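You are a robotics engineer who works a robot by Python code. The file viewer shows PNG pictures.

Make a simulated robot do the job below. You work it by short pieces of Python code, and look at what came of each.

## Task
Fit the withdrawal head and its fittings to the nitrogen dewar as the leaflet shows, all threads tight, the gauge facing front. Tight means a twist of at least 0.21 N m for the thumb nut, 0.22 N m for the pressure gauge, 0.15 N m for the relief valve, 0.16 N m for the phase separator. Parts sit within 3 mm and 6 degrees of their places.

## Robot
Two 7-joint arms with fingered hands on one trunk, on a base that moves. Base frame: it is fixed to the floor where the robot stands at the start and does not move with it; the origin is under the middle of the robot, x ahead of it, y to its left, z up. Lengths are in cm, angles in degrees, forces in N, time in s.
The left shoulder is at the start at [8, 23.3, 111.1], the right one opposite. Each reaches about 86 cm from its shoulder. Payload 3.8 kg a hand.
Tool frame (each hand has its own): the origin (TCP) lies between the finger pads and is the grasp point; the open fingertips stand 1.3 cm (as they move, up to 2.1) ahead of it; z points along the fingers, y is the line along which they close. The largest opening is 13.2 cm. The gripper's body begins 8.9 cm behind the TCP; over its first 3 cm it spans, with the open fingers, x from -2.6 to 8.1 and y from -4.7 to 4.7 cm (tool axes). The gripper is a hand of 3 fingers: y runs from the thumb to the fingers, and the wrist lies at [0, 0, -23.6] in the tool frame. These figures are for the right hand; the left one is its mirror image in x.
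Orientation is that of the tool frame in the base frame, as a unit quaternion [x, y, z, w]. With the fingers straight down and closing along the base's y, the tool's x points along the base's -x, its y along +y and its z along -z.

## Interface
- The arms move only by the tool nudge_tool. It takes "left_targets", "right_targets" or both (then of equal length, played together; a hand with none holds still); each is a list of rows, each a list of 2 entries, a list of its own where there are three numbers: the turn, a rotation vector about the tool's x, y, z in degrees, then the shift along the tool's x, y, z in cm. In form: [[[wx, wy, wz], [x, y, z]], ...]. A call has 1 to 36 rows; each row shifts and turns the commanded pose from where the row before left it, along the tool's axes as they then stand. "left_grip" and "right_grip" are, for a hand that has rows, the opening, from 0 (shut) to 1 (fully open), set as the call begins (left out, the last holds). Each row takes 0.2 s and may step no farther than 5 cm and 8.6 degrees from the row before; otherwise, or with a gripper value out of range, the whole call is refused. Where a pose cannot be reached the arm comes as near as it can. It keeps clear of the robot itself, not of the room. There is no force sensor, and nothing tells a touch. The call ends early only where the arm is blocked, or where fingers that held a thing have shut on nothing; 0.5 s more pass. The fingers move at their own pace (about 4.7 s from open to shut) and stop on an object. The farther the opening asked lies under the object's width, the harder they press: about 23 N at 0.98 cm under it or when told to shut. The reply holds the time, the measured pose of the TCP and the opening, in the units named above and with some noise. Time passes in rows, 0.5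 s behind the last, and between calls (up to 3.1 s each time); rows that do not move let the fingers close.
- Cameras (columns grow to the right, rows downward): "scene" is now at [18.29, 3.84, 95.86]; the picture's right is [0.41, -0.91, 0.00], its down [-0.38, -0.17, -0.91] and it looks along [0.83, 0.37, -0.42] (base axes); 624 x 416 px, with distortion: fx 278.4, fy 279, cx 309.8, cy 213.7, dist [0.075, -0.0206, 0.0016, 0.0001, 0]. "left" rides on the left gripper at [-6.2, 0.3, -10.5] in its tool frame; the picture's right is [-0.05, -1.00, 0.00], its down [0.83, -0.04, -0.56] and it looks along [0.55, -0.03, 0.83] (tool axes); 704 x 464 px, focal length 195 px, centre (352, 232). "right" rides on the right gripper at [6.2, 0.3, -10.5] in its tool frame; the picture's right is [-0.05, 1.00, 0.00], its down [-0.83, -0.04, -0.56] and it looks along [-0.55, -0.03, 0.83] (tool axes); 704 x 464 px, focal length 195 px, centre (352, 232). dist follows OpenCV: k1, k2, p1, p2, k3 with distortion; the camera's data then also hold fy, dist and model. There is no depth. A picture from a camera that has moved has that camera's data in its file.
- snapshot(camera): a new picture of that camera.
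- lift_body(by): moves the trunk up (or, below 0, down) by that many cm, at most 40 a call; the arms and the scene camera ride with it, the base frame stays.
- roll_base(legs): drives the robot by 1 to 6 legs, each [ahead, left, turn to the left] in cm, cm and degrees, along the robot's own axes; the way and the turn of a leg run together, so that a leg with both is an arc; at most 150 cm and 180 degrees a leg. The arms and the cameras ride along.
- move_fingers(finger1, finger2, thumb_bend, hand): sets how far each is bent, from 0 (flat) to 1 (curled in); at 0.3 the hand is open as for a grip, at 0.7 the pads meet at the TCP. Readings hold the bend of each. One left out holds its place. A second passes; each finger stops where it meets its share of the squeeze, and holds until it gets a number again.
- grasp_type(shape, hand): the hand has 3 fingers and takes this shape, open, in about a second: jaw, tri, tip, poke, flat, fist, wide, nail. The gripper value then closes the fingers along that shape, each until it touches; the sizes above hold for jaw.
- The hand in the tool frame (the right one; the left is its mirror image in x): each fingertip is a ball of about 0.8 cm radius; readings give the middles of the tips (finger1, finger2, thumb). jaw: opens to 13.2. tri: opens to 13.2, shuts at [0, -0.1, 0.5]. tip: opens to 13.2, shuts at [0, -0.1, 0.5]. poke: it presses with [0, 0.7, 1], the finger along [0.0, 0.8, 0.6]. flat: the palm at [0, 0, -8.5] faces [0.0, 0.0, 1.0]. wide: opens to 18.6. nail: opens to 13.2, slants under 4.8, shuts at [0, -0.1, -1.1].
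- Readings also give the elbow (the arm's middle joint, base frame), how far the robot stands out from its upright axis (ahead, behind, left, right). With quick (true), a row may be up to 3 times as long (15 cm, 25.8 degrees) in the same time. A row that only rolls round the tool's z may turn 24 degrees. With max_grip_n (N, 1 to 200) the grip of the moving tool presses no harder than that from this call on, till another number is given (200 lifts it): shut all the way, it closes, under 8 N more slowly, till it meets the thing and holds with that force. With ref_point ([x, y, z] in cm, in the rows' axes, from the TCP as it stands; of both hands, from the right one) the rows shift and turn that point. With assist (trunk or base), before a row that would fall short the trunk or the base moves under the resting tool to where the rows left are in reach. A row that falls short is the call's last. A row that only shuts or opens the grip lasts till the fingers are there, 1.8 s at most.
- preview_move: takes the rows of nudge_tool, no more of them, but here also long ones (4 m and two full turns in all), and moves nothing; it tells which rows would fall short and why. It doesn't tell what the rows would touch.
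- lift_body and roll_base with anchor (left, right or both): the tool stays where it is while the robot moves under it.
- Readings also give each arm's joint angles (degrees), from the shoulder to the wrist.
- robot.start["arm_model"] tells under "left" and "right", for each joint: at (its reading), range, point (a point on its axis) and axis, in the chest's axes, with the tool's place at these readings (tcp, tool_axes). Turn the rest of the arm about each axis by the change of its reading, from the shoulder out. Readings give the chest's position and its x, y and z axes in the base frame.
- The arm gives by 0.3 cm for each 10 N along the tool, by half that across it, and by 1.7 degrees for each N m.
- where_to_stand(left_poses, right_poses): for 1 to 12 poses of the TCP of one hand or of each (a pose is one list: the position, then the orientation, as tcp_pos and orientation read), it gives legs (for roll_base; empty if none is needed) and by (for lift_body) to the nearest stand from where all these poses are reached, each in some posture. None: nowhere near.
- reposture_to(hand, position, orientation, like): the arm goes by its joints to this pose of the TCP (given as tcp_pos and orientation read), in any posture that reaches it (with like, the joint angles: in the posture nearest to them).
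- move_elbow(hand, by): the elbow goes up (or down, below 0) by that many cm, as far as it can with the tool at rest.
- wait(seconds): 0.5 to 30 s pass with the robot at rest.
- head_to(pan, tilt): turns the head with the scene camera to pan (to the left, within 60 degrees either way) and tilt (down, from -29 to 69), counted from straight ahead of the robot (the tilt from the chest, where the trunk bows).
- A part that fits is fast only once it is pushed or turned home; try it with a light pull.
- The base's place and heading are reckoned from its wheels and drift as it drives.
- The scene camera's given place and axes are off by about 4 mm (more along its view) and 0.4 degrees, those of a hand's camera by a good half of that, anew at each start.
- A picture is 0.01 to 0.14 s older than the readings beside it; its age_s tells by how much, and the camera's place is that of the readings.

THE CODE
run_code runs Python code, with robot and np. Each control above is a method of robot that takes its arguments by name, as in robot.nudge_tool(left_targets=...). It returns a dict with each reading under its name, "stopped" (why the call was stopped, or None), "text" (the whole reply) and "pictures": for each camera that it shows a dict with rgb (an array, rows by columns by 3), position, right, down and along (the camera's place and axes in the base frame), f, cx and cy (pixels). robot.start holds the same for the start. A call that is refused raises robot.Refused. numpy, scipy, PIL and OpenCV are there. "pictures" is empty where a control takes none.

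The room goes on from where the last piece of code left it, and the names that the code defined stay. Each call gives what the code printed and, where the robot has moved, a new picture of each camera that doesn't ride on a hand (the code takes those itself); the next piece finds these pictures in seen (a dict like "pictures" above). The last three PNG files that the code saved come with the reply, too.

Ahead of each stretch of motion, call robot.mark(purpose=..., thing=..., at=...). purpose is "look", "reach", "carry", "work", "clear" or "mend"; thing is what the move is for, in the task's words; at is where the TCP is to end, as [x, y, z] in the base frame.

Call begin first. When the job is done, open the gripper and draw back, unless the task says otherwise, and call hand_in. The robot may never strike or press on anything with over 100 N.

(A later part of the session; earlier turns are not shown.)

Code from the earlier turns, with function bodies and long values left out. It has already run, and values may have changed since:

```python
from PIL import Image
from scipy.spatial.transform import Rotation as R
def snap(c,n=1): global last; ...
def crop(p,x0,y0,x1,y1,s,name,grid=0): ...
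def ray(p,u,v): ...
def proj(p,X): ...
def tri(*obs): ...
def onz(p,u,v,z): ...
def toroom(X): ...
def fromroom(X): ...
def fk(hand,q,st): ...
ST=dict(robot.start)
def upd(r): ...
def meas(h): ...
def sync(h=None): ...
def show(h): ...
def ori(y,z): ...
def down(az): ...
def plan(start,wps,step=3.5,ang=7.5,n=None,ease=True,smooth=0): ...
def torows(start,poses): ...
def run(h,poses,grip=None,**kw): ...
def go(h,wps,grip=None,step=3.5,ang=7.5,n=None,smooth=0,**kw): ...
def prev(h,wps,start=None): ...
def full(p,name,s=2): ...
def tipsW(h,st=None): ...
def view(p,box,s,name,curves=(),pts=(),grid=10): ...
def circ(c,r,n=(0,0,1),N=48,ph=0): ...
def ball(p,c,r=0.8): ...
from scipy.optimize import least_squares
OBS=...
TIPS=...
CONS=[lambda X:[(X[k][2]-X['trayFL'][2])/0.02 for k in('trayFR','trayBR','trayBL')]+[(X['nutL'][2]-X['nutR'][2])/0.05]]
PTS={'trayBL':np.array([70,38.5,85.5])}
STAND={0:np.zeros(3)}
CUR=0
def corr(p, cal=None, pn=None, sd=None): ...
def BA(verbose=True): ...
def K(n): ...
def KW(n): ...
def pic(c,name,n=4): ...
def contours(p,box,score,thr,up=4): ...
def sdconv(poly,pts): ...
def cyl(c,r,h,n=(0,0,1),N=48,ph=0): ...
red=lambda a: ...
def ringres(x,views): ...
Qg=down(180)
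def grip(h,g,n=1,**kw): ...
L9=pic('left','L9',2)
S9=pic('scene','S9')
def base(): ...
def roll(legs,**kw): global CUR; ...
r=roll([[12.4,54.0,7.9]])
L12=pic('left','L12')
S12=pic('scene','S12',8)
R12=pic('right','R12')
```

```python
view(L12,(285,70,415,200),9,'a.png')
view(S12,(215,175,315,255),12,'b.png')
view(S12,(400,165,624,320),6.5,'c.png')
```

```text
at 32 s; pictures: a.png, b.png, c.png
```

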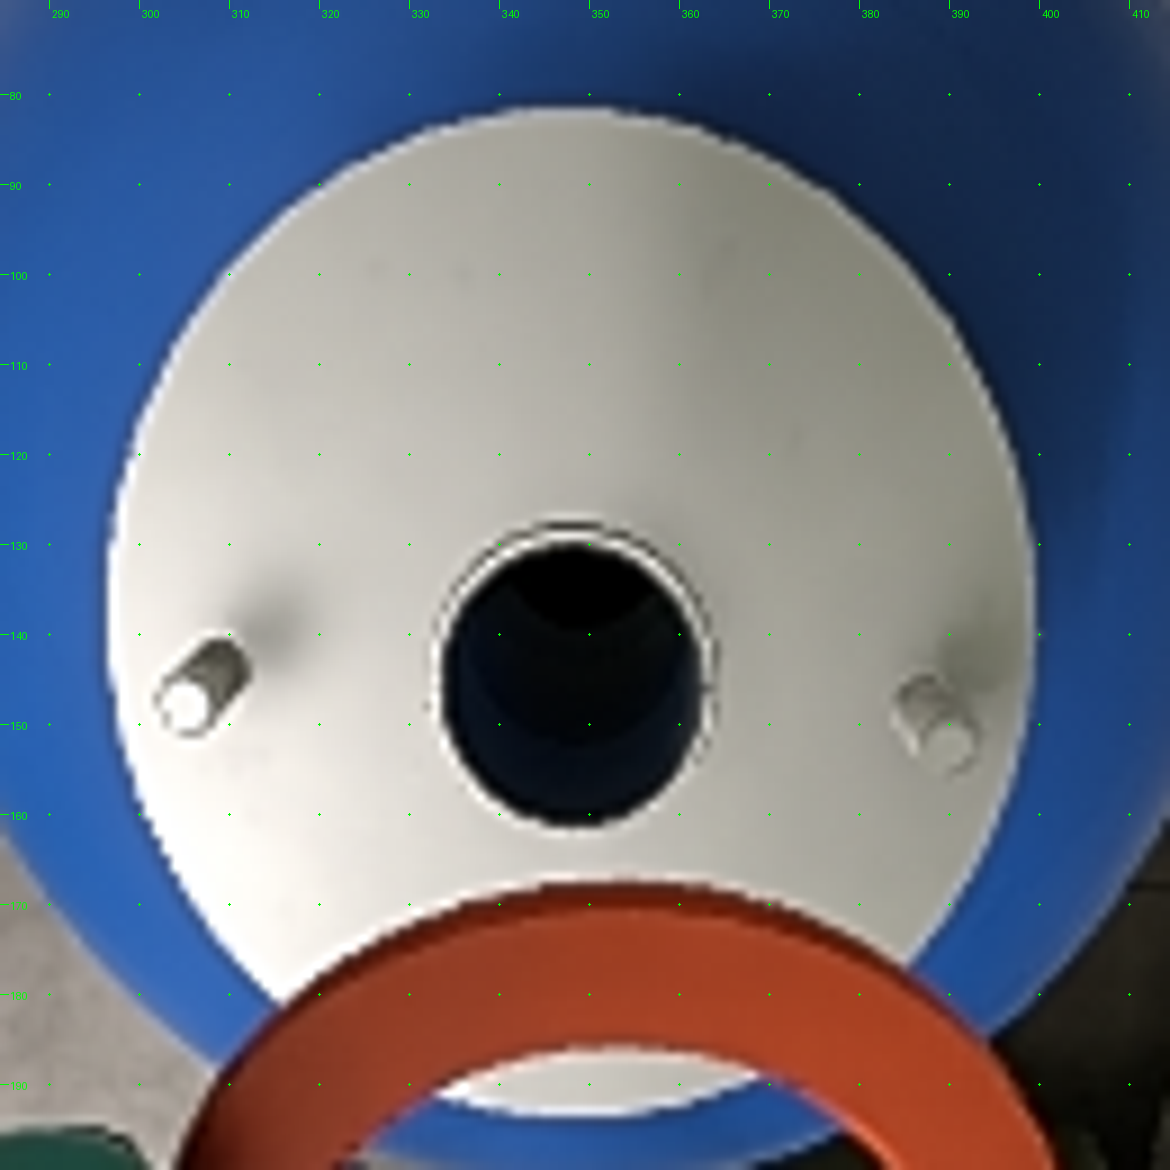

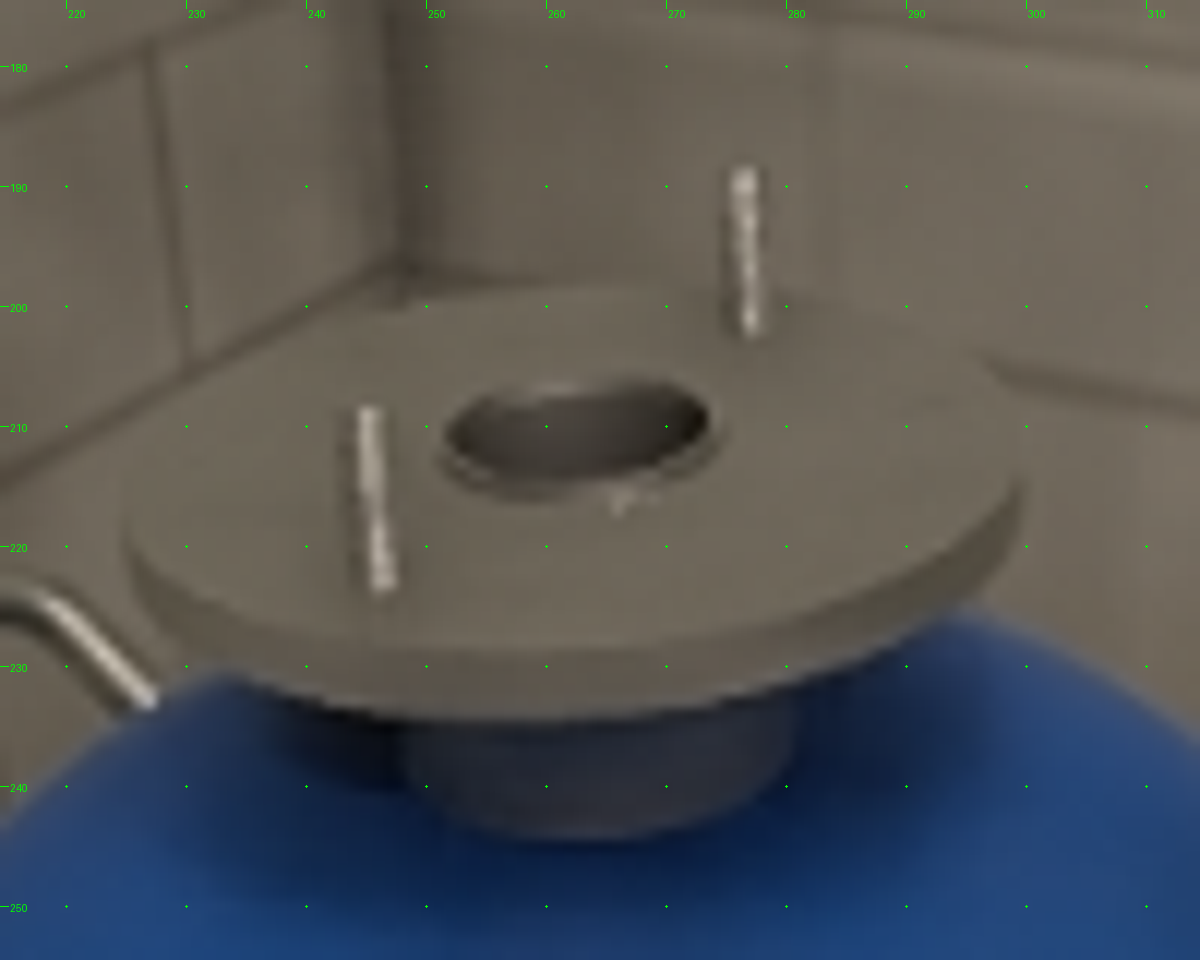

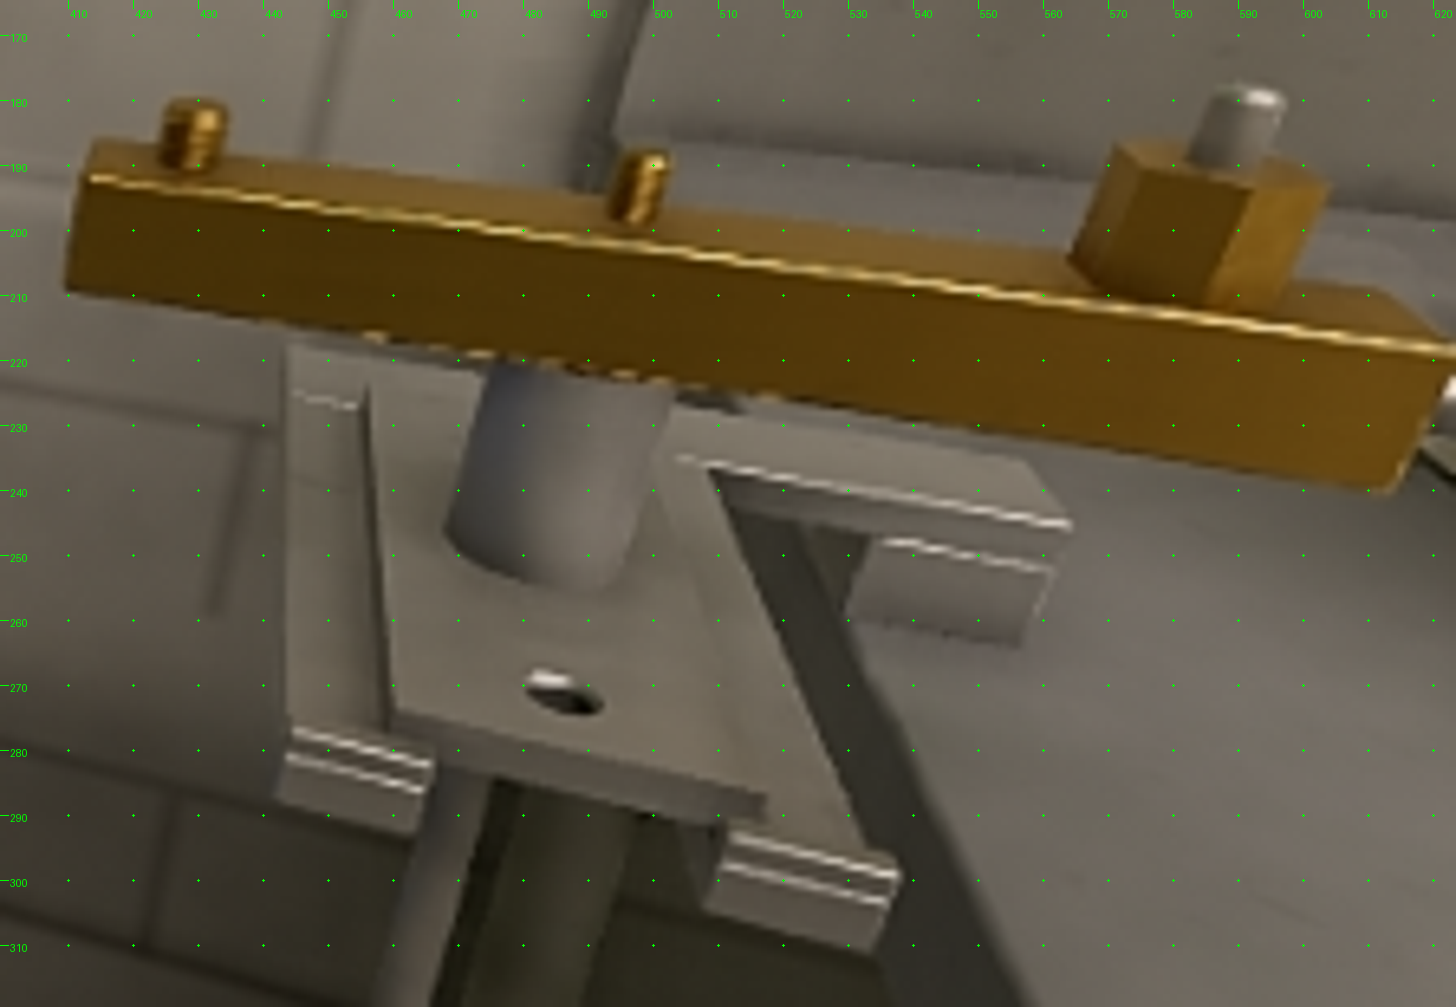

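```python
view(R12,(235,110,415,265),8,'a.png')
view(R12,(10,110,270,255),6,'b.png')
view(L12,(235,285,395,400),9,'c.png')
```

```text
at 32 s; pictures: a.png, b.png, c.png
```

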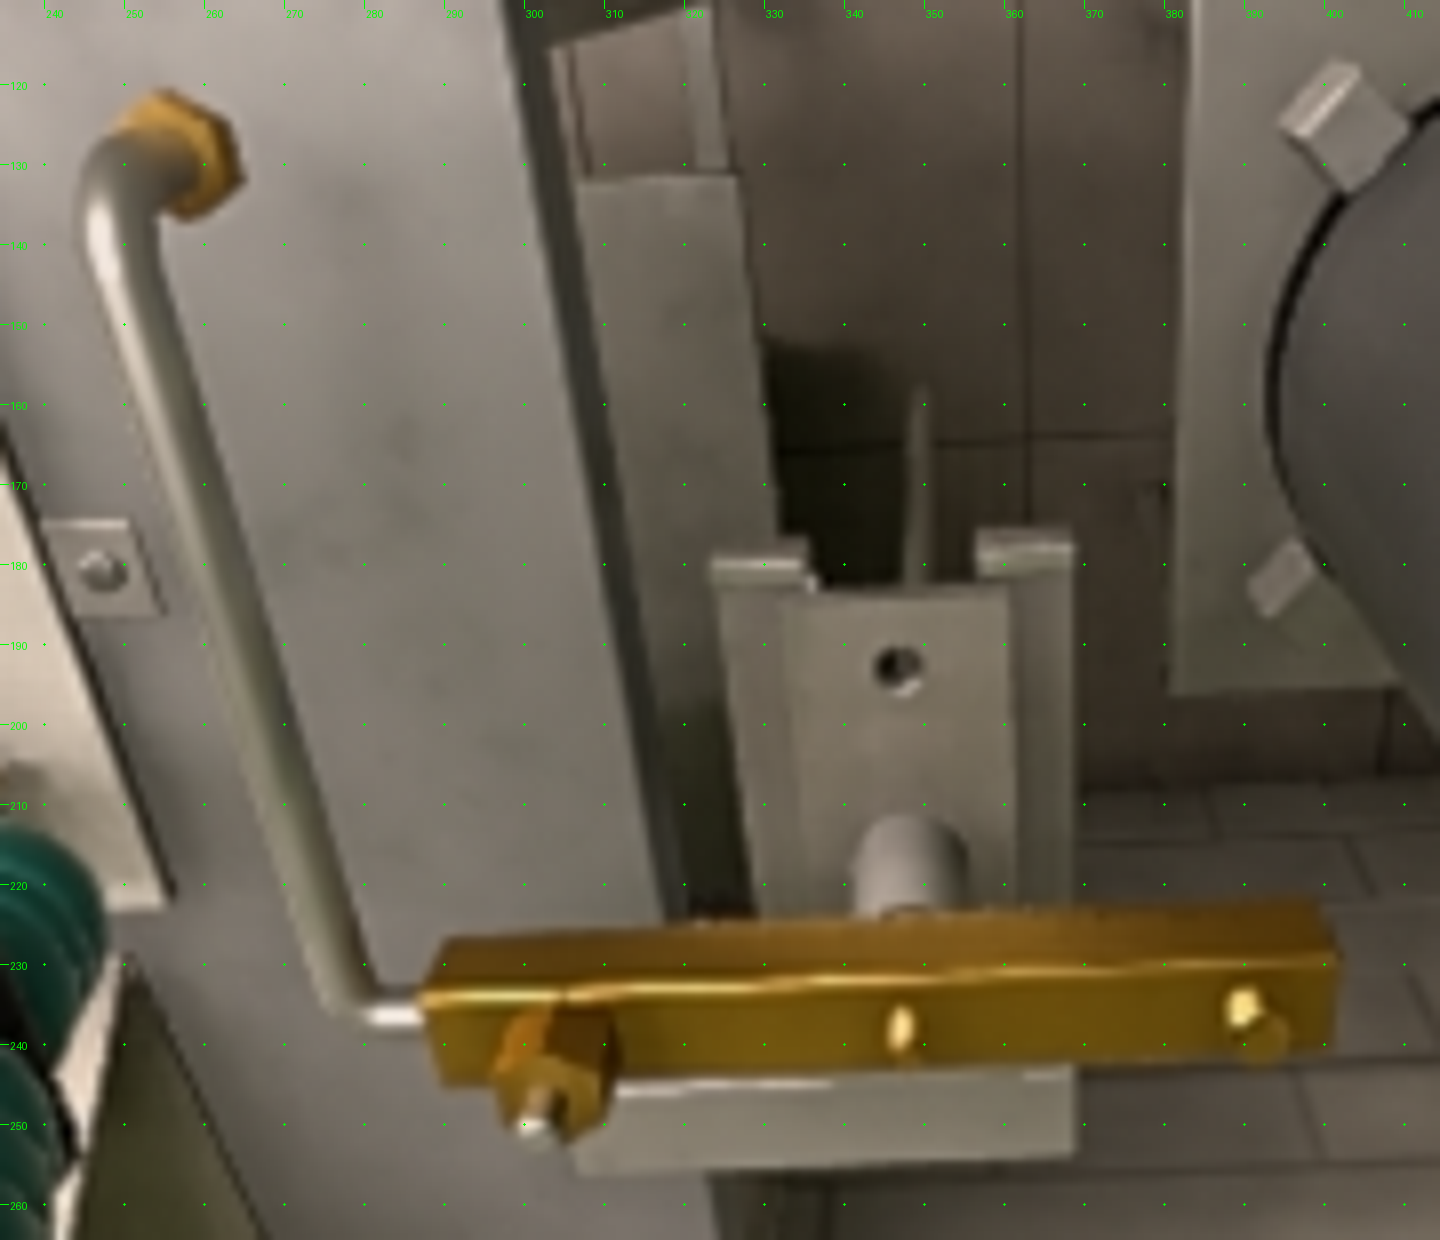

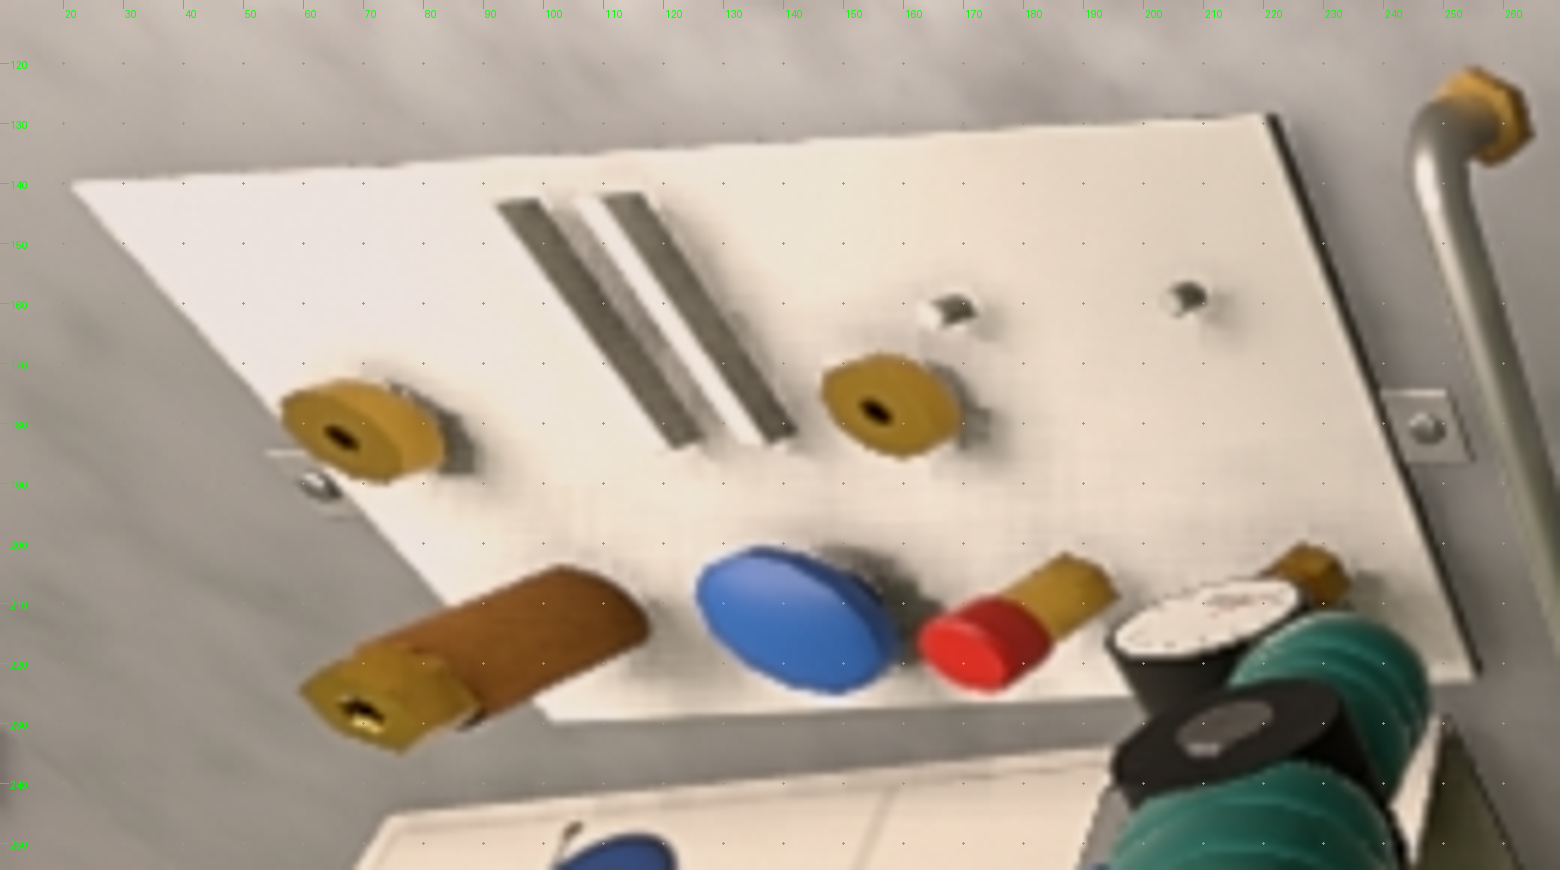

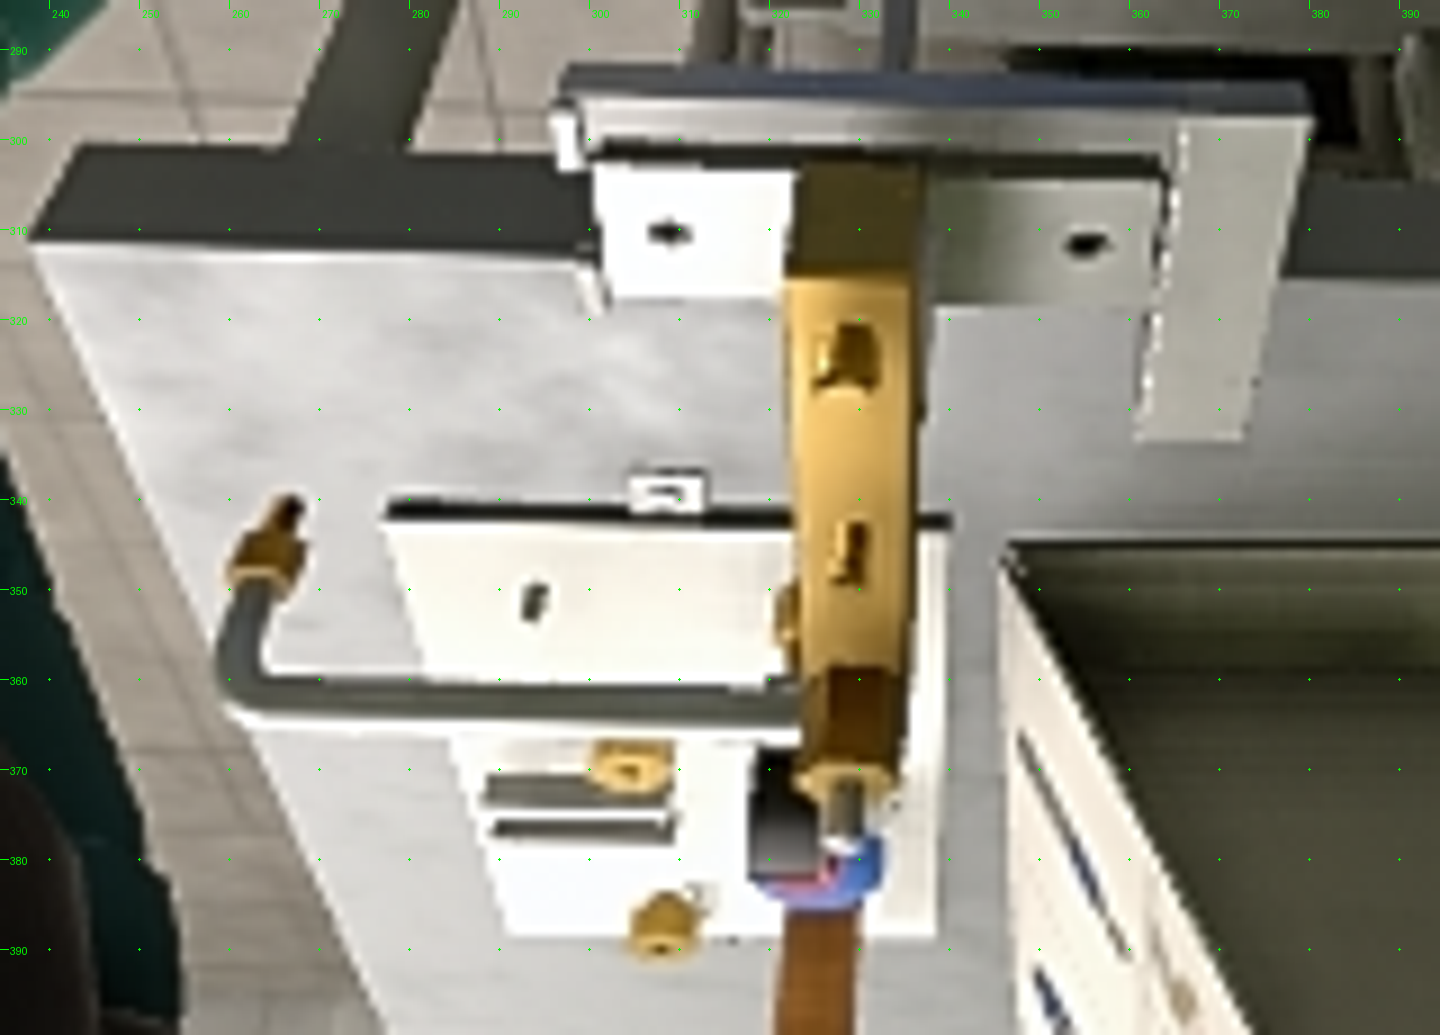

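```python
view(K('S11'),(20,120,245,215),7,'a.png')
view(K('S11'),(205,150,485,270),5.5,'b.png')
im1=view(R12,(480,160,580,240),8,'c.png');im2=view(K('R11'),(540,100,704,290),5,'c.png');im3=view(K('R11'),(340,190,470,300),6,'c.png')
im=Image.new('RGB',(1620,1300));im.paste(im1,(0,0));im.paste(im2,(800,0));im.paste(im3,(0,640));im.save('c.png')
```

```text
at 32 s; pictures: a.png, b.png, c.png
```

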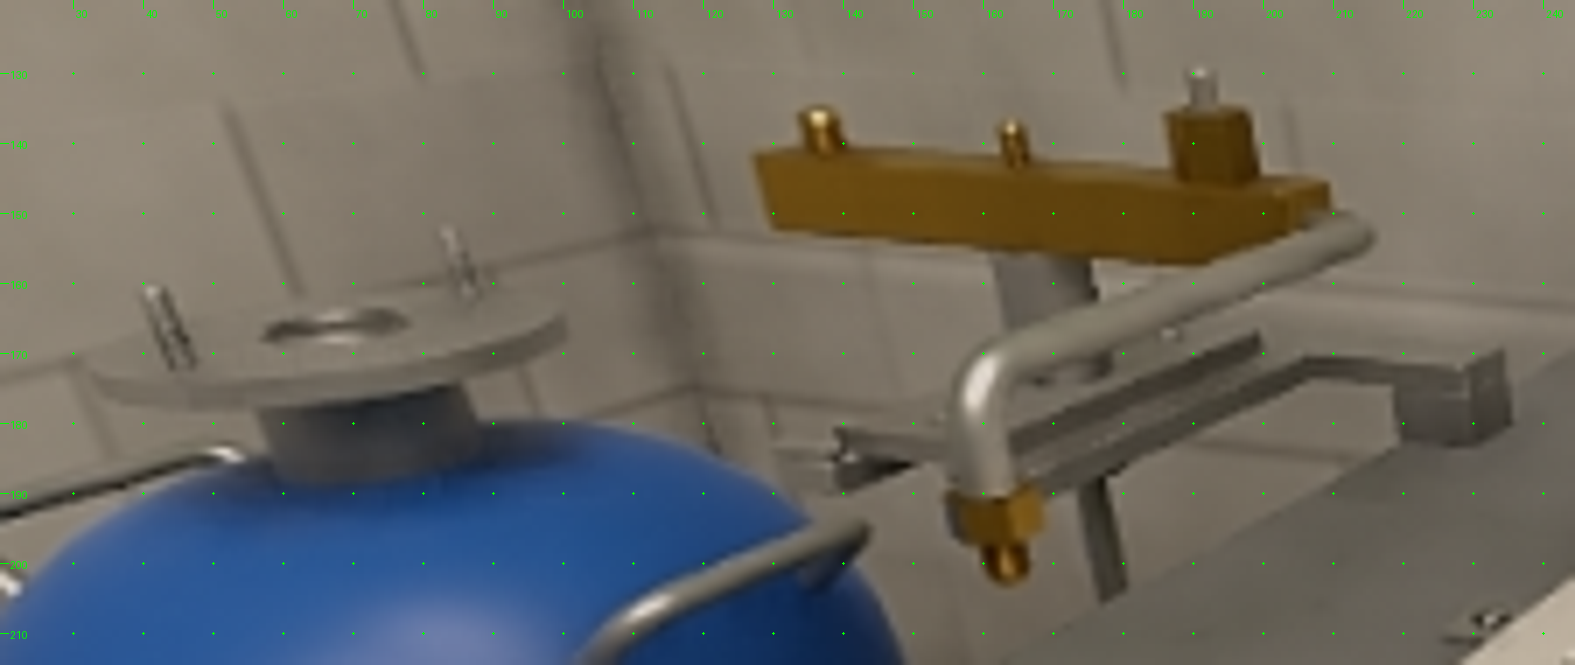

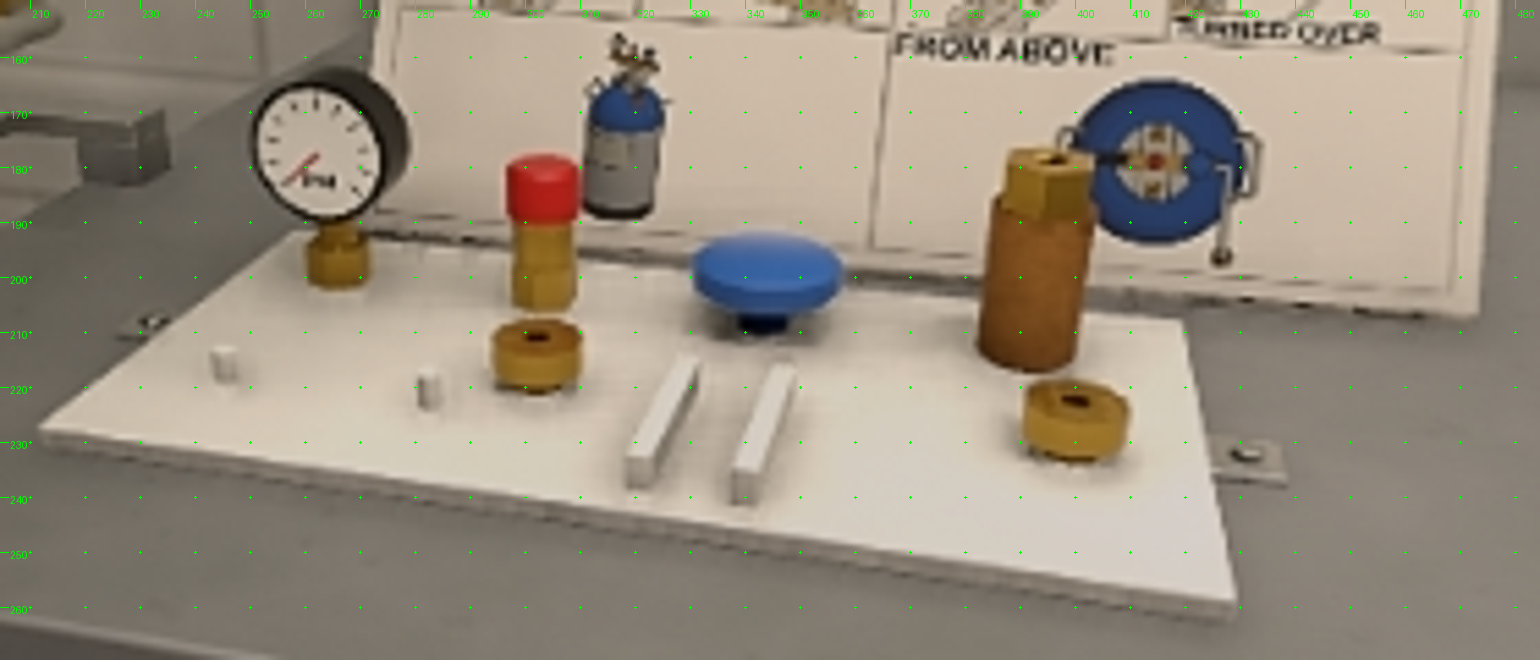

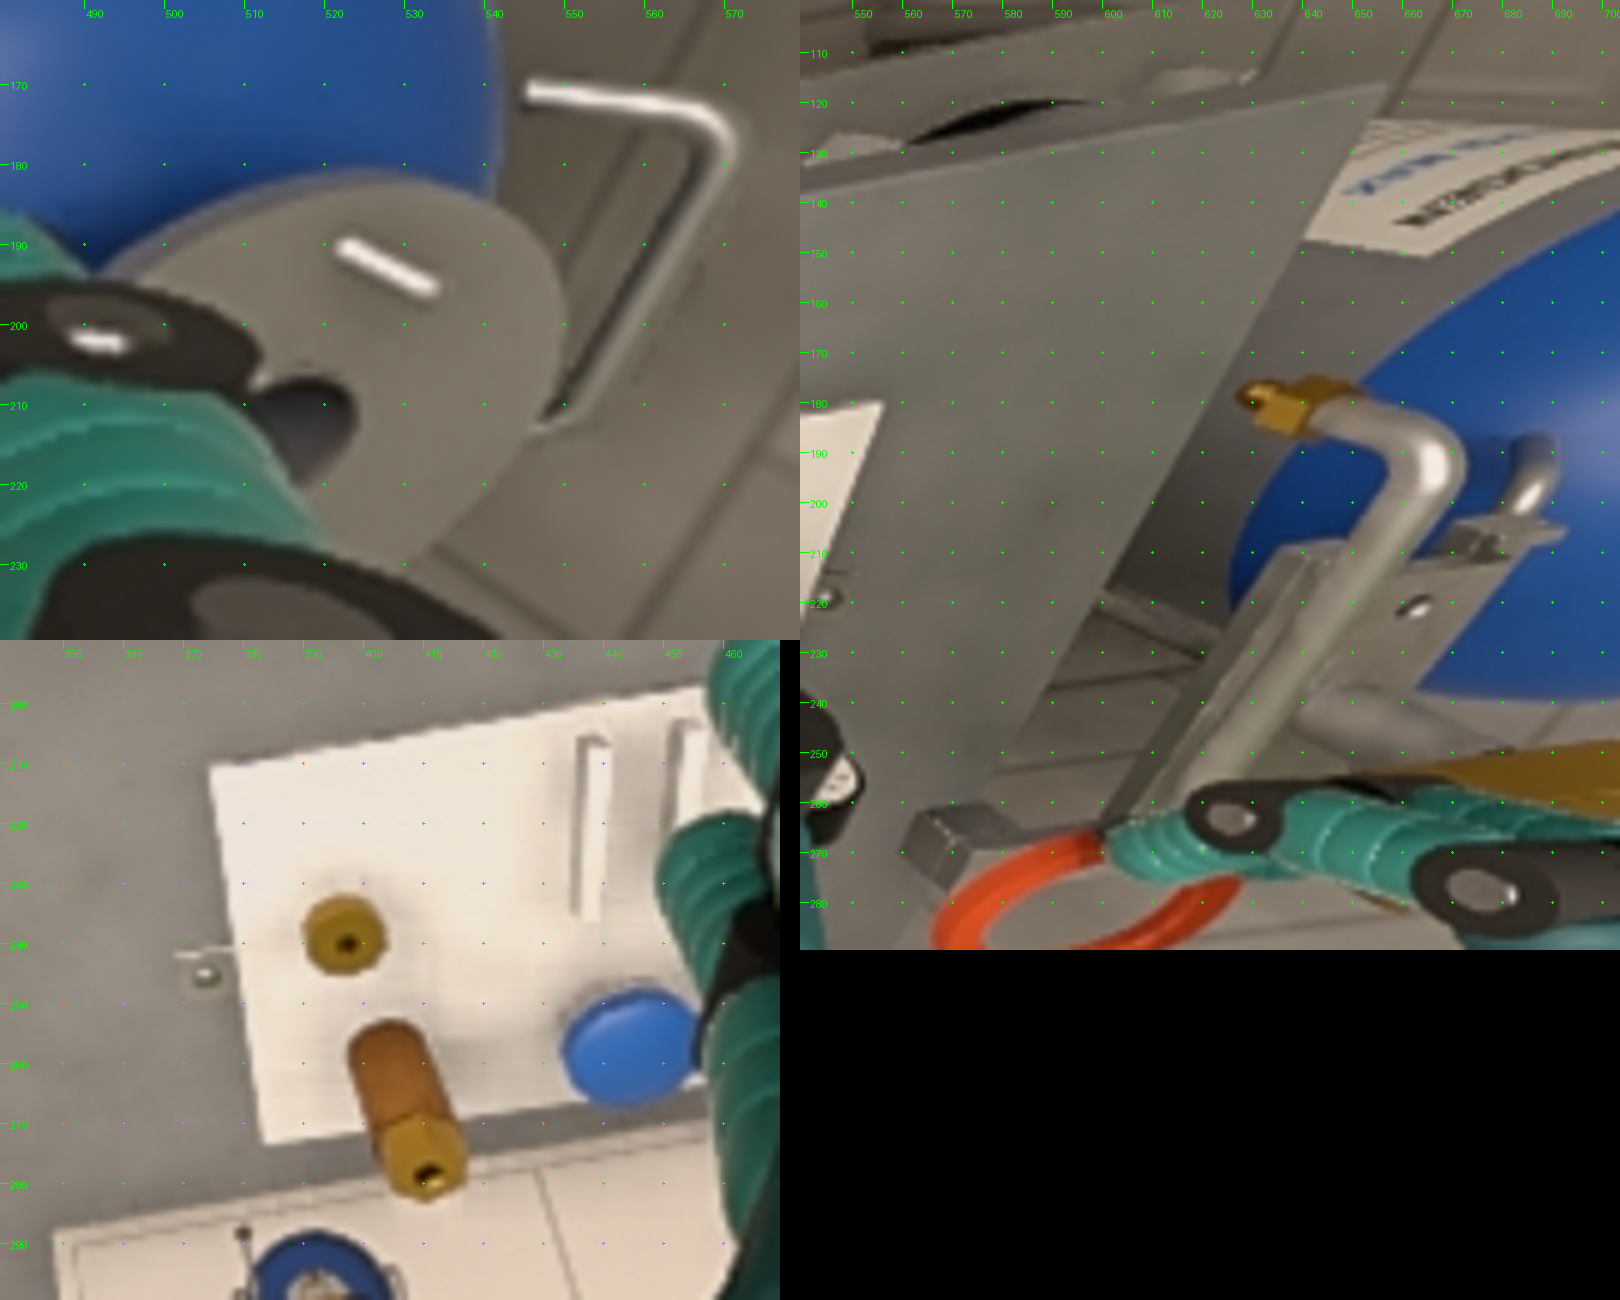

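```python
def add(pn,**kv):
    for k,v in kv.items(): OBS.setdefault(k,{})[pn]=v
add('L2',nutL=(380.7,298.3),pinR=(342.8,265),trayFL=(248.7,102.3))
add('L3',nutL=(340.7,286.3),pinL=(268.3,150),gaugeC=(473.5,155.5,1))
add('L6',nutL=(342,273.5),pinL=(278.5,146.5),gaugeC=(453.5,149.3,1))
add('L7',nutL=(338.2,297.8),pinL=(259,158.3),gaugeC=(484.2,169.5,1))
add('L2',pinL=(327.5,164.5))
add('S11',trayFL=(211.3,227),trayFR=(429.2,258.5),trayBR=(419.3,208.2),nutL=(302.2,210.8),nutR=(400,222.4),sep=(395.4,178.5),gaugeC=(262,177.6),leafBR=(473,207),
    studFt=(41.3,161),studBt=(83.4,152.2),hole=(67.6,165.6),portG=(136.2,135.2),portR=(163.9,136.9),stem=(190.8,129.5),spoutTip=(163.6,201.8),barLFb=(129.7,152),barLFt=(127,141.8),barRFb=(192,157.3))
add('S0',studFt=(25.8,108.6),studBt=(71.6,105.5),portG=(125.6,75.2),portR=(154.6,75.8),stem=(183.2,64.6),spoutTip=(152.3,128.4),barLFb=(118.6,95),barLFt=(115.3,82.4),tubeEnd=(199.2,293.5,1))
add('R11',trayFR=(374.2,210.6),trayBR=(383.3,273.3),trayFL=(556.5,180),nutR=(397.4,240),sep=(411,278.8),leafBR=(348.2,288),tableFL=(657,116.3),holeF=(662.5,221))
add('R12',trayFL=(220.3,129),trayFR=(21,140.2),trayBR=(101.3,229.5),trayBL=(255,222.8),nutL=(155.4,178),nutR=(66.2,182.3),sep=(69.7,228.3),leafBR=(74,245.5),
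    holeF=(346.7,193.2),barLFb=(399.3,222.2),barLFt=(402,229.3),barRFb=(290,226.9),barRFt=(287,234.2),barRBt=(289.7,245.4),barLBt=(401,240.5),portG=(392.5,239.5),stem=(301.3,250.6),tubeEnd=(349.6,159,1),plFL=(360.3,183.8),plFR=(332.5,185.2,1),studFt=(534,196.3,1))
add('L12',hole=(348.1,146.2),studFt=(305,147.9),studBt=(390.3,151.9),studFb=(309.4,143.6),studBb=(386.7,147.7),holeF=(308.7,310.3),holeB=(355.2,311.6),barLFt=(321.6,315),barLBt=(336.6,315.5),barLFb=(323.5,302.3),
    portG=(328.3,328),portR=(328.4,349.8),stem=(328.2,378.4),spoutTip=(266.3,340.6),trayFL=(276.8,342.2),trayBL=(339.8,343.5),trayFR=(291,388.3),trayBR=(338.2,388.7),nutL=(304.4,370.1),nutR=(307.9,389.8),tableFL=(237.6,311),plFL=(300.3,302.4),plFR=(302.3,317.3),plBL=(363.5,304.6))
add('S12',hole=(262.6,210.1),studFt=(245,208.4),studBt=(276.3,188.6),studFb=(246,223.2),studBb=(276.7,202),holeF=(486.3,271),barLFb=(409.5,208.8),barLFt=(412,191.7),barLBt=(413.8,185.8),barRFb=(613.3,240.7),barRBt=(612.5,208.6),portG=(429.8,181.3),portR=(498.9,189),stem=(592,179.2),plFL=(459.8,273.2),plFR=(517.3,287))
TIPS=[t for t in TIPS if t[0]!='L1']
CONS.append(lambda X:[(X['studFt'][i]-X['studFb'][i])/.02 for i in(0,1)]+[(X['studBt'][i]-X['studBb'][i])/.02 for i in(0,1)]+[(X['studFt'][2]-X['studBt'][2])/.02,(X['studFb'][2]-X['studBb'][2])/.02]+[(X[k][2]-X['holeF'][2])/.02 for k in('holeB','plFL','plFR','plBL')]+[(X[k][2]-X['barLFt'][2])/.03 for k in('barRFt','barRBt','barLBt')])
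PTS['holeB']=np.array([70,61,89.]);PTS['plBL']=np.array([71,64,89.]);PTS['barRFt']=np.array([65,50,95.])
import time;t0=time.time();BA();print(time.time()-t0)
```

```text
res L12 holeB [ 2.  -4.5]
  res L12 plBL [ 1.5 -5.7]
  res L6 gaugeC [ 1.  -0.2]
  res L7 gaugeC [-1.2 -0.3]
  tip R1 right 2 [ 1.5 -0.2]
  res R11 holeF [1.1 0.4]
  res R12 trayFL [-1.8 -0.5]
  res R12 studFt [ 1.6 -0.2]
  res R12 stem [0.  1.2]
  res R12 barRFb [ 1.3 -5.7]
  res R12 barRFt [7.5 0.1]
  res S11 barRFb [ 4.2 -0.4]
  res S12 barRBt [-0.1  1. ]
cost 176.7
scene [ 0.4  -0.18  0.33  0.24  0.34  0.03] +- [0.11 0.11 0.09 0.12 0.13 0.09]
left [ 0.25 -0.06  0.35 -0.3  -0.25 -0.25] +- [0.08 0.07 0.06 0.08 0.12 0.12]
right [ 0.12  0.04 -0.13  0.28  0.03 -0.07] +- [0.06 0.06 0.07 0.12 0.08 0.09]
stand 1 [-0.19  0.16 -0.27] +- [0.12 0.18 0.11]
trayFL [51.56 35.64 85.82] +- [0.06 0.06 0.08]
trayFR [56.27  1.89 85.82] +- [0.08 0.07 0.08]
trayBR [74.12  4.42 85.82] +- [0.12 0.08 0.08]
trayBL [69.32 38.15 85.81] +- [0.09 0.08 0.08]
tableFL [41.79 47.4  84.83] +- [0.08 0.11 0.1 ]
nutR [62.67  6.69 87.49] +- [0.09 0.07 0.08]
nutL [60.39 23.   87.48] +- [0.06 0.06 0.08]
sep [68.98  8.99 92.69] +- [0.1  0.07 0.08]
gaugeC [64.33 33.46 91.15] +- [0.08 0.06 0.08]
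pinR [57.49 25.35 86.99] +- [0.06 0.06 0.09]
leafBR [79.42 -4.86 85.63] +- [0.15 0.11 0.11]
pinL [56.5  32.34 87.  ] +- [0.09 0.07 0.2 ]
studFt [56.93 90.47 89.74] +- [0.16 0.17 0.09]
studBt [66.91 91.99 89.74] +- [0.17 0.18 0.09]
hole [61.93 91.21 87.36] +- [0.17 0.18 0.12]
portG [63.64 65.06 96.76] +- [0.13 0.14 0.08]
portR [64.63 58.08 96.8 ] +- [0.12 0.13 0.08]
stem [65.62 51.11 98.76] +- [0.11 0.11 0.07]
spoutTip [50.22 43.79 89.48] +- [0.12 0.15 0.09]
barLFb [62.28 66.62 93.2 ] +- [0.13 0.14 0.08]
barLFt [62.26 66.59 95.55] +- [0.13 0.14 0.07]
barRFb [63.38 48.53 93.8 ] +- [0.48 0.18 0.18]
tubeEnd [64.8  58.22 41.52] +- [0.39 0.41 0.59]
holeF [59.67 57.32 88.96] +- [0.11 0.12 0.09]
barRFt [64.74 49.36 95.56] +- [0.2  1.67 0.08]
barRBt [67.18 48.4  95.57] +- [0.16 0.12 0.08]
barLBt [64.59 66.96 95.55] +- [0.14 0.14 0.08]
plFL [57.7  59.63 88.96] +- [0.11 0.13 0.09]
plFR [58.37 54.68 89.  ] +- [0.12 0.12 0.09]
studFb [56.93 90.47 87.08] +- [0.16 0.17 0.11]
studBb [66.91 91.99 87.08] +- [0.17 0.18 0.11]
holeB [69.62 60.62 88.97] +- [0.51 1.7  0.09]
plBL [70.62 63.59 88.97] +- [0.58 2.17 0.09]
1.99399995803833
at 32 s; pictures: none, as the robot has not moved
```

```python
del OBS['barRFb']['S11'];OBS['trayFL']['R12']=(219.5,129,1)
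PTS['holeB']=np.array([69.6,58.8,89.]);PTS['plBL']=np.array([70.8,61.5,89.]);PTS['barRFt']=np.array([64.9,48,95.5]);PTS['barRFb']=np.array([64.9,48,93.2])
BA(False);BA()
def W2O(X,s=None):
    sd=STAND[CUR if s is None else s];b=np.r_[base()[:2],0]
    return R.from_euler('z',-sd[2],degrees=True).apply(np.array(X,float)-b-np.r_[sd[:2],0])+b
def O2W(X,s=None):
    sd=STAND[CUR if s is None else s];b=np.r_[base()[:2],0]
    return R.from_euler('z',sd[2],degrees=True).apply(np.array(X,float)-b)+b+np.r_[sd[:2],0]
def P(k): return W2O(PTS[k])
L12=K('L12');S12=K('S12');R12=K('R12')
c=contours(L12,(290,160,415,268),red,40);c=c[~(((c[:,0]>394)&(c[:,1]>212)&(c[:,1]<248))|((c[:,0]<314)&(c[:,1]>192)))]
c2=contours(S12,(262,100,290,116),red,40)
c3=contours(R12,(560,262,600,300),red,45)
s=least_squares(ringres,[62.45,90.27,104.3,0,0,3,2.2,.5],args=([(L12,c),(S12,c2),(R12,c3)],),loss='soft_l1',f_scale=.3);print(s.x,np.std(s.fun));G=s.x
p,Q=meas('left');gT=Q.inv().apply(G[:3]-p);gN=Q.inv().apply([G[3],G[4],1]);print('in tool',gT,gN)
print(P('hole'),P('studFt'),P('studBt'))
view(L12,(285,70,425,270),6,'a.png',[circ(P('hole'),1.8),circ(P('hole'),2.0),circ(np.r_[P('hole')[:2],P('studFb')[2]],6.5),cyl(G[:3],G[5],G[7],[G[3],G[4],1])])
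r=prev('left',[(np.r_[P('hole')[:2],92],down(278.4)),(np.r_[P('hole')[:2],87],down(278.4))])
```

```text
res L6 gaugeC [ 1.  -0.1]
  res L7 gaugeC [-0.9 -0.2]
  res R12 studFt [ 1.2 -0.1]
cost 43.4
scene [ 0.3  -0.24  0.4   0.15  0.48  0.13] +- [0.11 0.11 0.08 0.12 0.13 0.09]
left [ 0.05  0.1   0.49 -0.24 -0.13 -0.06] +- [0.07 0.07 0.06 0.08 0.12 0.11]
right [ 0.1   0.02  0.    0.4   0.13 -0.04] +- [0.05 0.06 0.05 0.12 0.07 0.08]
stand 1 [-0.25 -0.46 -0.3 ] +- [0.12 0.16 0.1 ]
  res L6 gaugeC [ 1.  -0.1]
  res L7 gaugeC [-0.9 -0.2]
  res R12 studFt [ 1.2 -0.1]
cost 43.4
scene [ 0.3  -0.24  0.4   0.15  0.48  0.13] +- [0.11 0.11 0.08 0.12 0.13 0.09]
left [ 0.05  0.1   0.49 -0.24 -0.13 -0.06] +- [0.07 0.07 0.06 0.08 0.12 0.11]
right [ 0.1   0.02  0.    0.4   0.13 -0.04] +- [0.05 0.06 0.05 0.12 0.07 0.08]
stand 1 [-0.25 -0.46 -0.3 ] +- [0.12 0.16 0.1 ]
trayFL [51.45 35.43 85.89] +- [0.05 0.06 0.07]
trayFR [56.11  1.88 85.89] +- [0.08 0.06 0.07]
trayBR [73.8   4.38 85.89] +- [0.11 0.08 0.07]
trayBL [69.11 37.9  85.89] +- [0.08 0.07 0.07]
tableFL [41.78 47.16 84.92] +- [0.07 0.1  0.09]
nutR [62.44  6.65 87.54] +- [0.09 0.07 0.08]
nutL [60.2  22.89 87.53] +- [0.06 0.06 0.07]
sep [68.72  8.92 92.7 ] +- [0.09 0.07 0.08]
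gaugeC [64.14 33.25 91.16] +- [0.07 0.06 0.08]
pinR [57.32 25.24 87.05] +- [0.06 0.06 0.09]
leafBR [79.12 -4.88 85.62] +- [0.14 0.1  0.1 ]
pinL [56.36 32.16 87.04] +- [0.08 0.06 0.19]
studFt [56.83 89.68 89.79] +- [0.16 0.15 0.09]
studBt [66.76 91.17 89.8 ] +- [0.16 0.16 0.09]
hole [61.8  90.41 87.42] +- [0.17 0.16 0.11]
portG [63.41 64.42 96.78] +- [0.12 0.12 0.07]
portR [64.35 57.48 96.81] +- [0.12 0.11 0.08]
stem [65.31 50.56 98.76] +- [0.11 0.1  0.07]
spoutTip [50.13 43.52 89.55] +- [0.12 0.15 0.09]
barLFb [62.07 65.98 93.24] +- [0.12 0.12 0.08]
barLFt [62.05 65.95 95.57] +- [0.12 0.12 0.07]
barRFb [64.77 47.44 93.13] +- [0.17 0.11 0.12]
tubeEnd [64.23 57.59 42.12] +- [0.38 0.38 0.55]
holeF [59.48 56.75 88.98] +- [0.1  0.11 0.08]
barRFt [64.63 47.64 95.57] +- [0.14 0.12 0.08]
barRBt [66.95 47.83 95.58] +- [0.15 0.11 0.08]
barLBt [64.38 66.3  95.56] +- [0.13 0.13 0.07]
plFL [57.56 59.04 88.98] +- [0.11 0.11 0.08]
plFR [58.19 54.11 88.98] +- [0.11 0.11 0.08]
studFb [56.83 89.69 87.14] +- [0.16 0.15 0.11]
studBb [66.76 91.16 87.14] +- [0.17 0.16 0.11]
holeB [69.32 58.24 88.98] +- [0.15 0.22 0.08]
plBL [70.53 60.95 88.98] +- [0.15 0.21 0.08]
[ 62.514  90.21  104.265   0.043  -0.035   3.033   2.231   0.488] 0.42154261313054225
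in tool [ 0.068 -0.055 -0.135] [ 0.039 -0.04  -1.   ]
[61.858 91.146 87.421] [56.893 90.391 89.793] [66.819 91.925 89.798]
every row is in reach
left fingertips at the last pose, as now bent (base frame): [[61.3, 87.9, 88.1], [63.6, 88.3, 88.0], [61.5, 94.7, 87.9]]
at 32 s; pictures: scene, a.png
```

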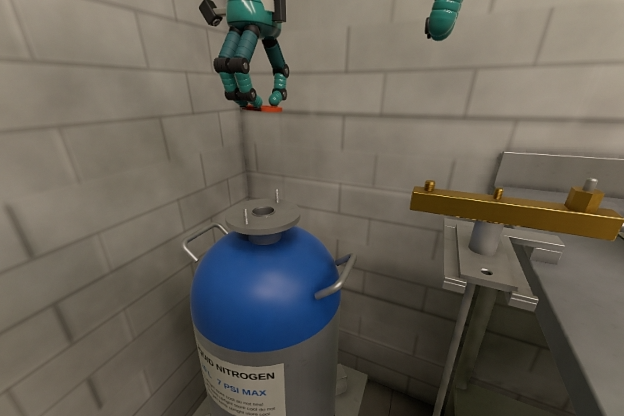

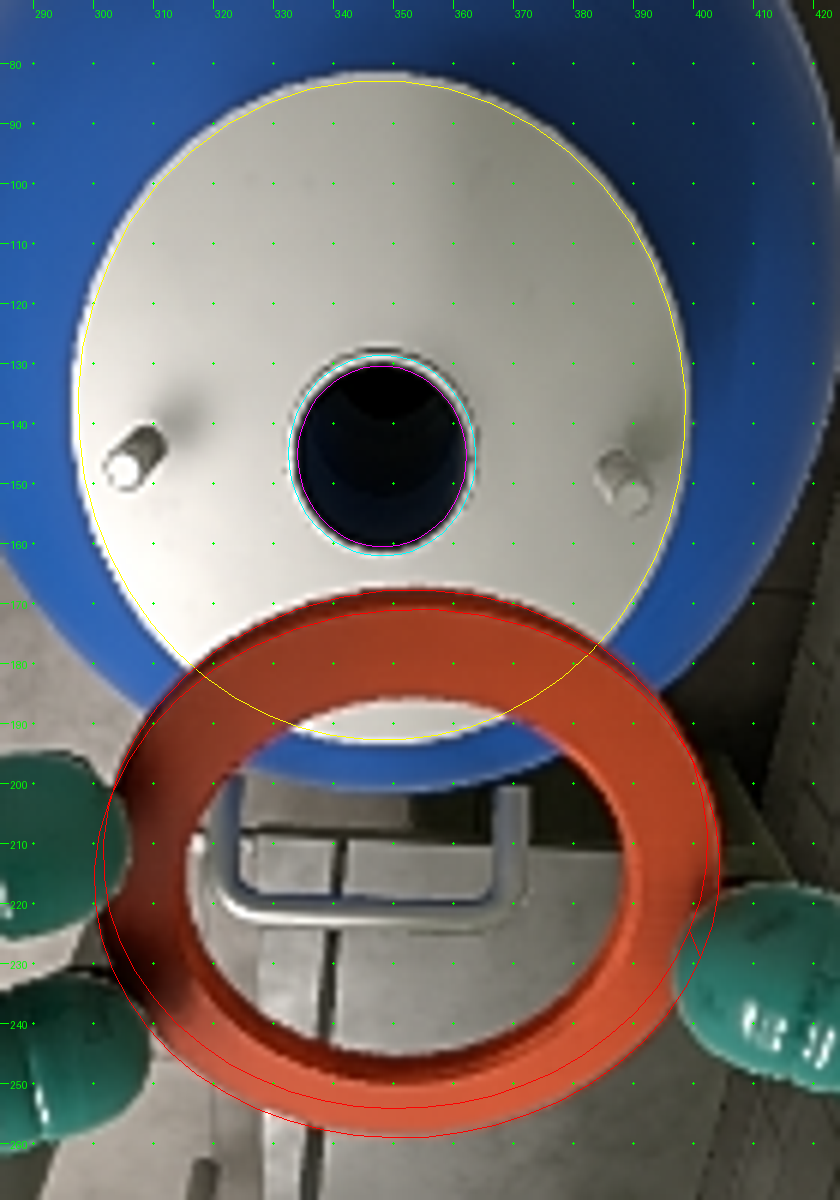

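```python
AZ=8.6
def hv(a): a=np.radians(a);return np.array([np.cos(a),np.sin(a),0])
UP=np.array([0,0,1.]);U=hv(AZ);V=hv(AZ+90)
col=(P('holeF')+P('holeB'))/2;col[2]=91.1;print(col)
D=P('hole').copy();D[2]=0
for az,sg in[(98.6,1),(278.6,-1)]:
  for yaw in(0,-20):
    Qh=ori(sg*hv(AZ+90+yaw),hv(AZ+yaw))
    wps=[(D+[0,0,87.3],down(az)),(D+[0,0,94],down(az)),(col-12*hv(AZ+yaw)+[0,0,3],Qh),(col,Qh),(col+[0,0,25],Qh),(col+[0,0,51],Qh),(D+[0,0,142],Qh),(D+[0,0,116],Qh),(D+[0,0,90.4],Qh)]
    print(az,yaw);r=prev('left',wps)
```

```text
[64.629 58.244 91.1  ]
98.6 0
left hand would fall short: row 6, 7, 8, 9 (row 6: the arm would meet the other arm; short by 24.1 cm and 0.0 degrees; another posture of the arm reaches the last pose; with assist the robot looks for a place from which the rows are in reach)
left fingertips at the last pose, as now bent (base frame): [[60.4, 94.2, 91.6], [60.6, 94.1, 89.2], [61.6, 87.6, 90.4]]
98.6 -20
left hand would fall short: row 3, 4, 5, 6, 7 (row 3: joint 5 at its end (1 is at the shoulder); short by 12.5 cm and 36.0 degrees; another posture of the arm reaches the last pose; with assist the robot looks for a place from which the rows are in reach)
left fingertips at the last pose, as now bent (base frame): [[61.6, 94.6, 91.6], [61.6, 94.4, 89.2], [60.4, 88.0, 90.4]]
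278.6 0
left hand would fall short: row 3, 4, 5, 6, 7, 8, 9 (row 3: joint 5, 7 at its end (1 is at the shoulder); short by 15.2 cm and 39.0 degrees; another posture of the arm reaches the last pose; with assist the robot looks for a place from which the rows are in reach)
left fingertips at the last pose, as now bent (base frame): [[61.4, 87.9, 89.2], [61.5, 88.0, 91.6], [60.6, 94.5, 90.4]]
278.6 -20
left hand would fall short: row 3, 4, 5, 6, 7 (row 3: joint 5, 7 at its end (1 is at the shoulder); short by 12.4 cm and 35.0 degrees; another posture of the arm reaches the last pose; with assist the robot looks for a place from which the rows are in reach)
left fingertips at the last pose, as now bent (base frame): [[60.3, 88.3, 89.2], [60.4, 88.4, 91.6], [61.8, 94.8, 90.4]]
at 32 s; pictures: scene
```

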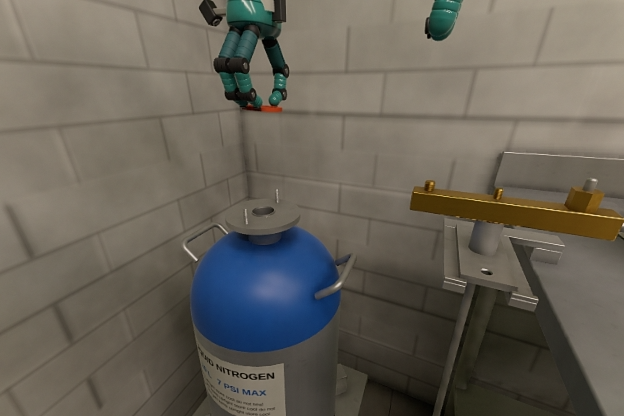

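```python
def level(Q,nT):
    n=Q.apply(nT);n/=np.linalg.norm(n);ax=np.cross(n,UP);s=np.linalg.norm(ax)
    return R.from_rotvec(ax/s*np.arcsin(s))*Q
Qp=level(down(98.6),np.array([0.025,-0.03,-1]))
Pp=D+[0,0,87.39]-Qp.apply(gT)
robot.mark(purpose='carry',thing='gasket',at=Pp.tolist())
r=go('left',[(Pp+[0,0,4.5],Qp),(Pp+[0,0,1.2],Qp)],step=1.5,ang=7,smooth=1)
L13=pic('left','L13');S13=pic('scene','S13',6);R13=pic('right','R13')
view(L13,(270,100,440,300),6,'a.png',[circ(P('hole'),1.85),circ(P('hole'),2.05)],[P('studFt'),P('studBt')])
view(S13,(215,170,315,250),12,'b.png',[circ(P('hole'),2.05)],[P('studFt'),P('studBt')])
```

```text
t=35.6 left pos [62.09 91.36 88.35] y [-0.146  0.989 -0.032] z [-0.021 -0.036 -0.999] w 4.93 q [80.5, 50.4, -74.1, 58.0, -87.4, 81.8, -66.4] elb [33.12, 97.2, 116.75]
   tips [[-1.21, 3.22, -1.16], [1.22, 3.11, -0.99], [0.05, -3.53, -0.93]] bend [0.59, 0.59, 0.42] err [ 0.17  0.15 -0.1 ] [-0.14  0.06 -0.22]
at 36 s; pictures: scene, a.png, b.png
```

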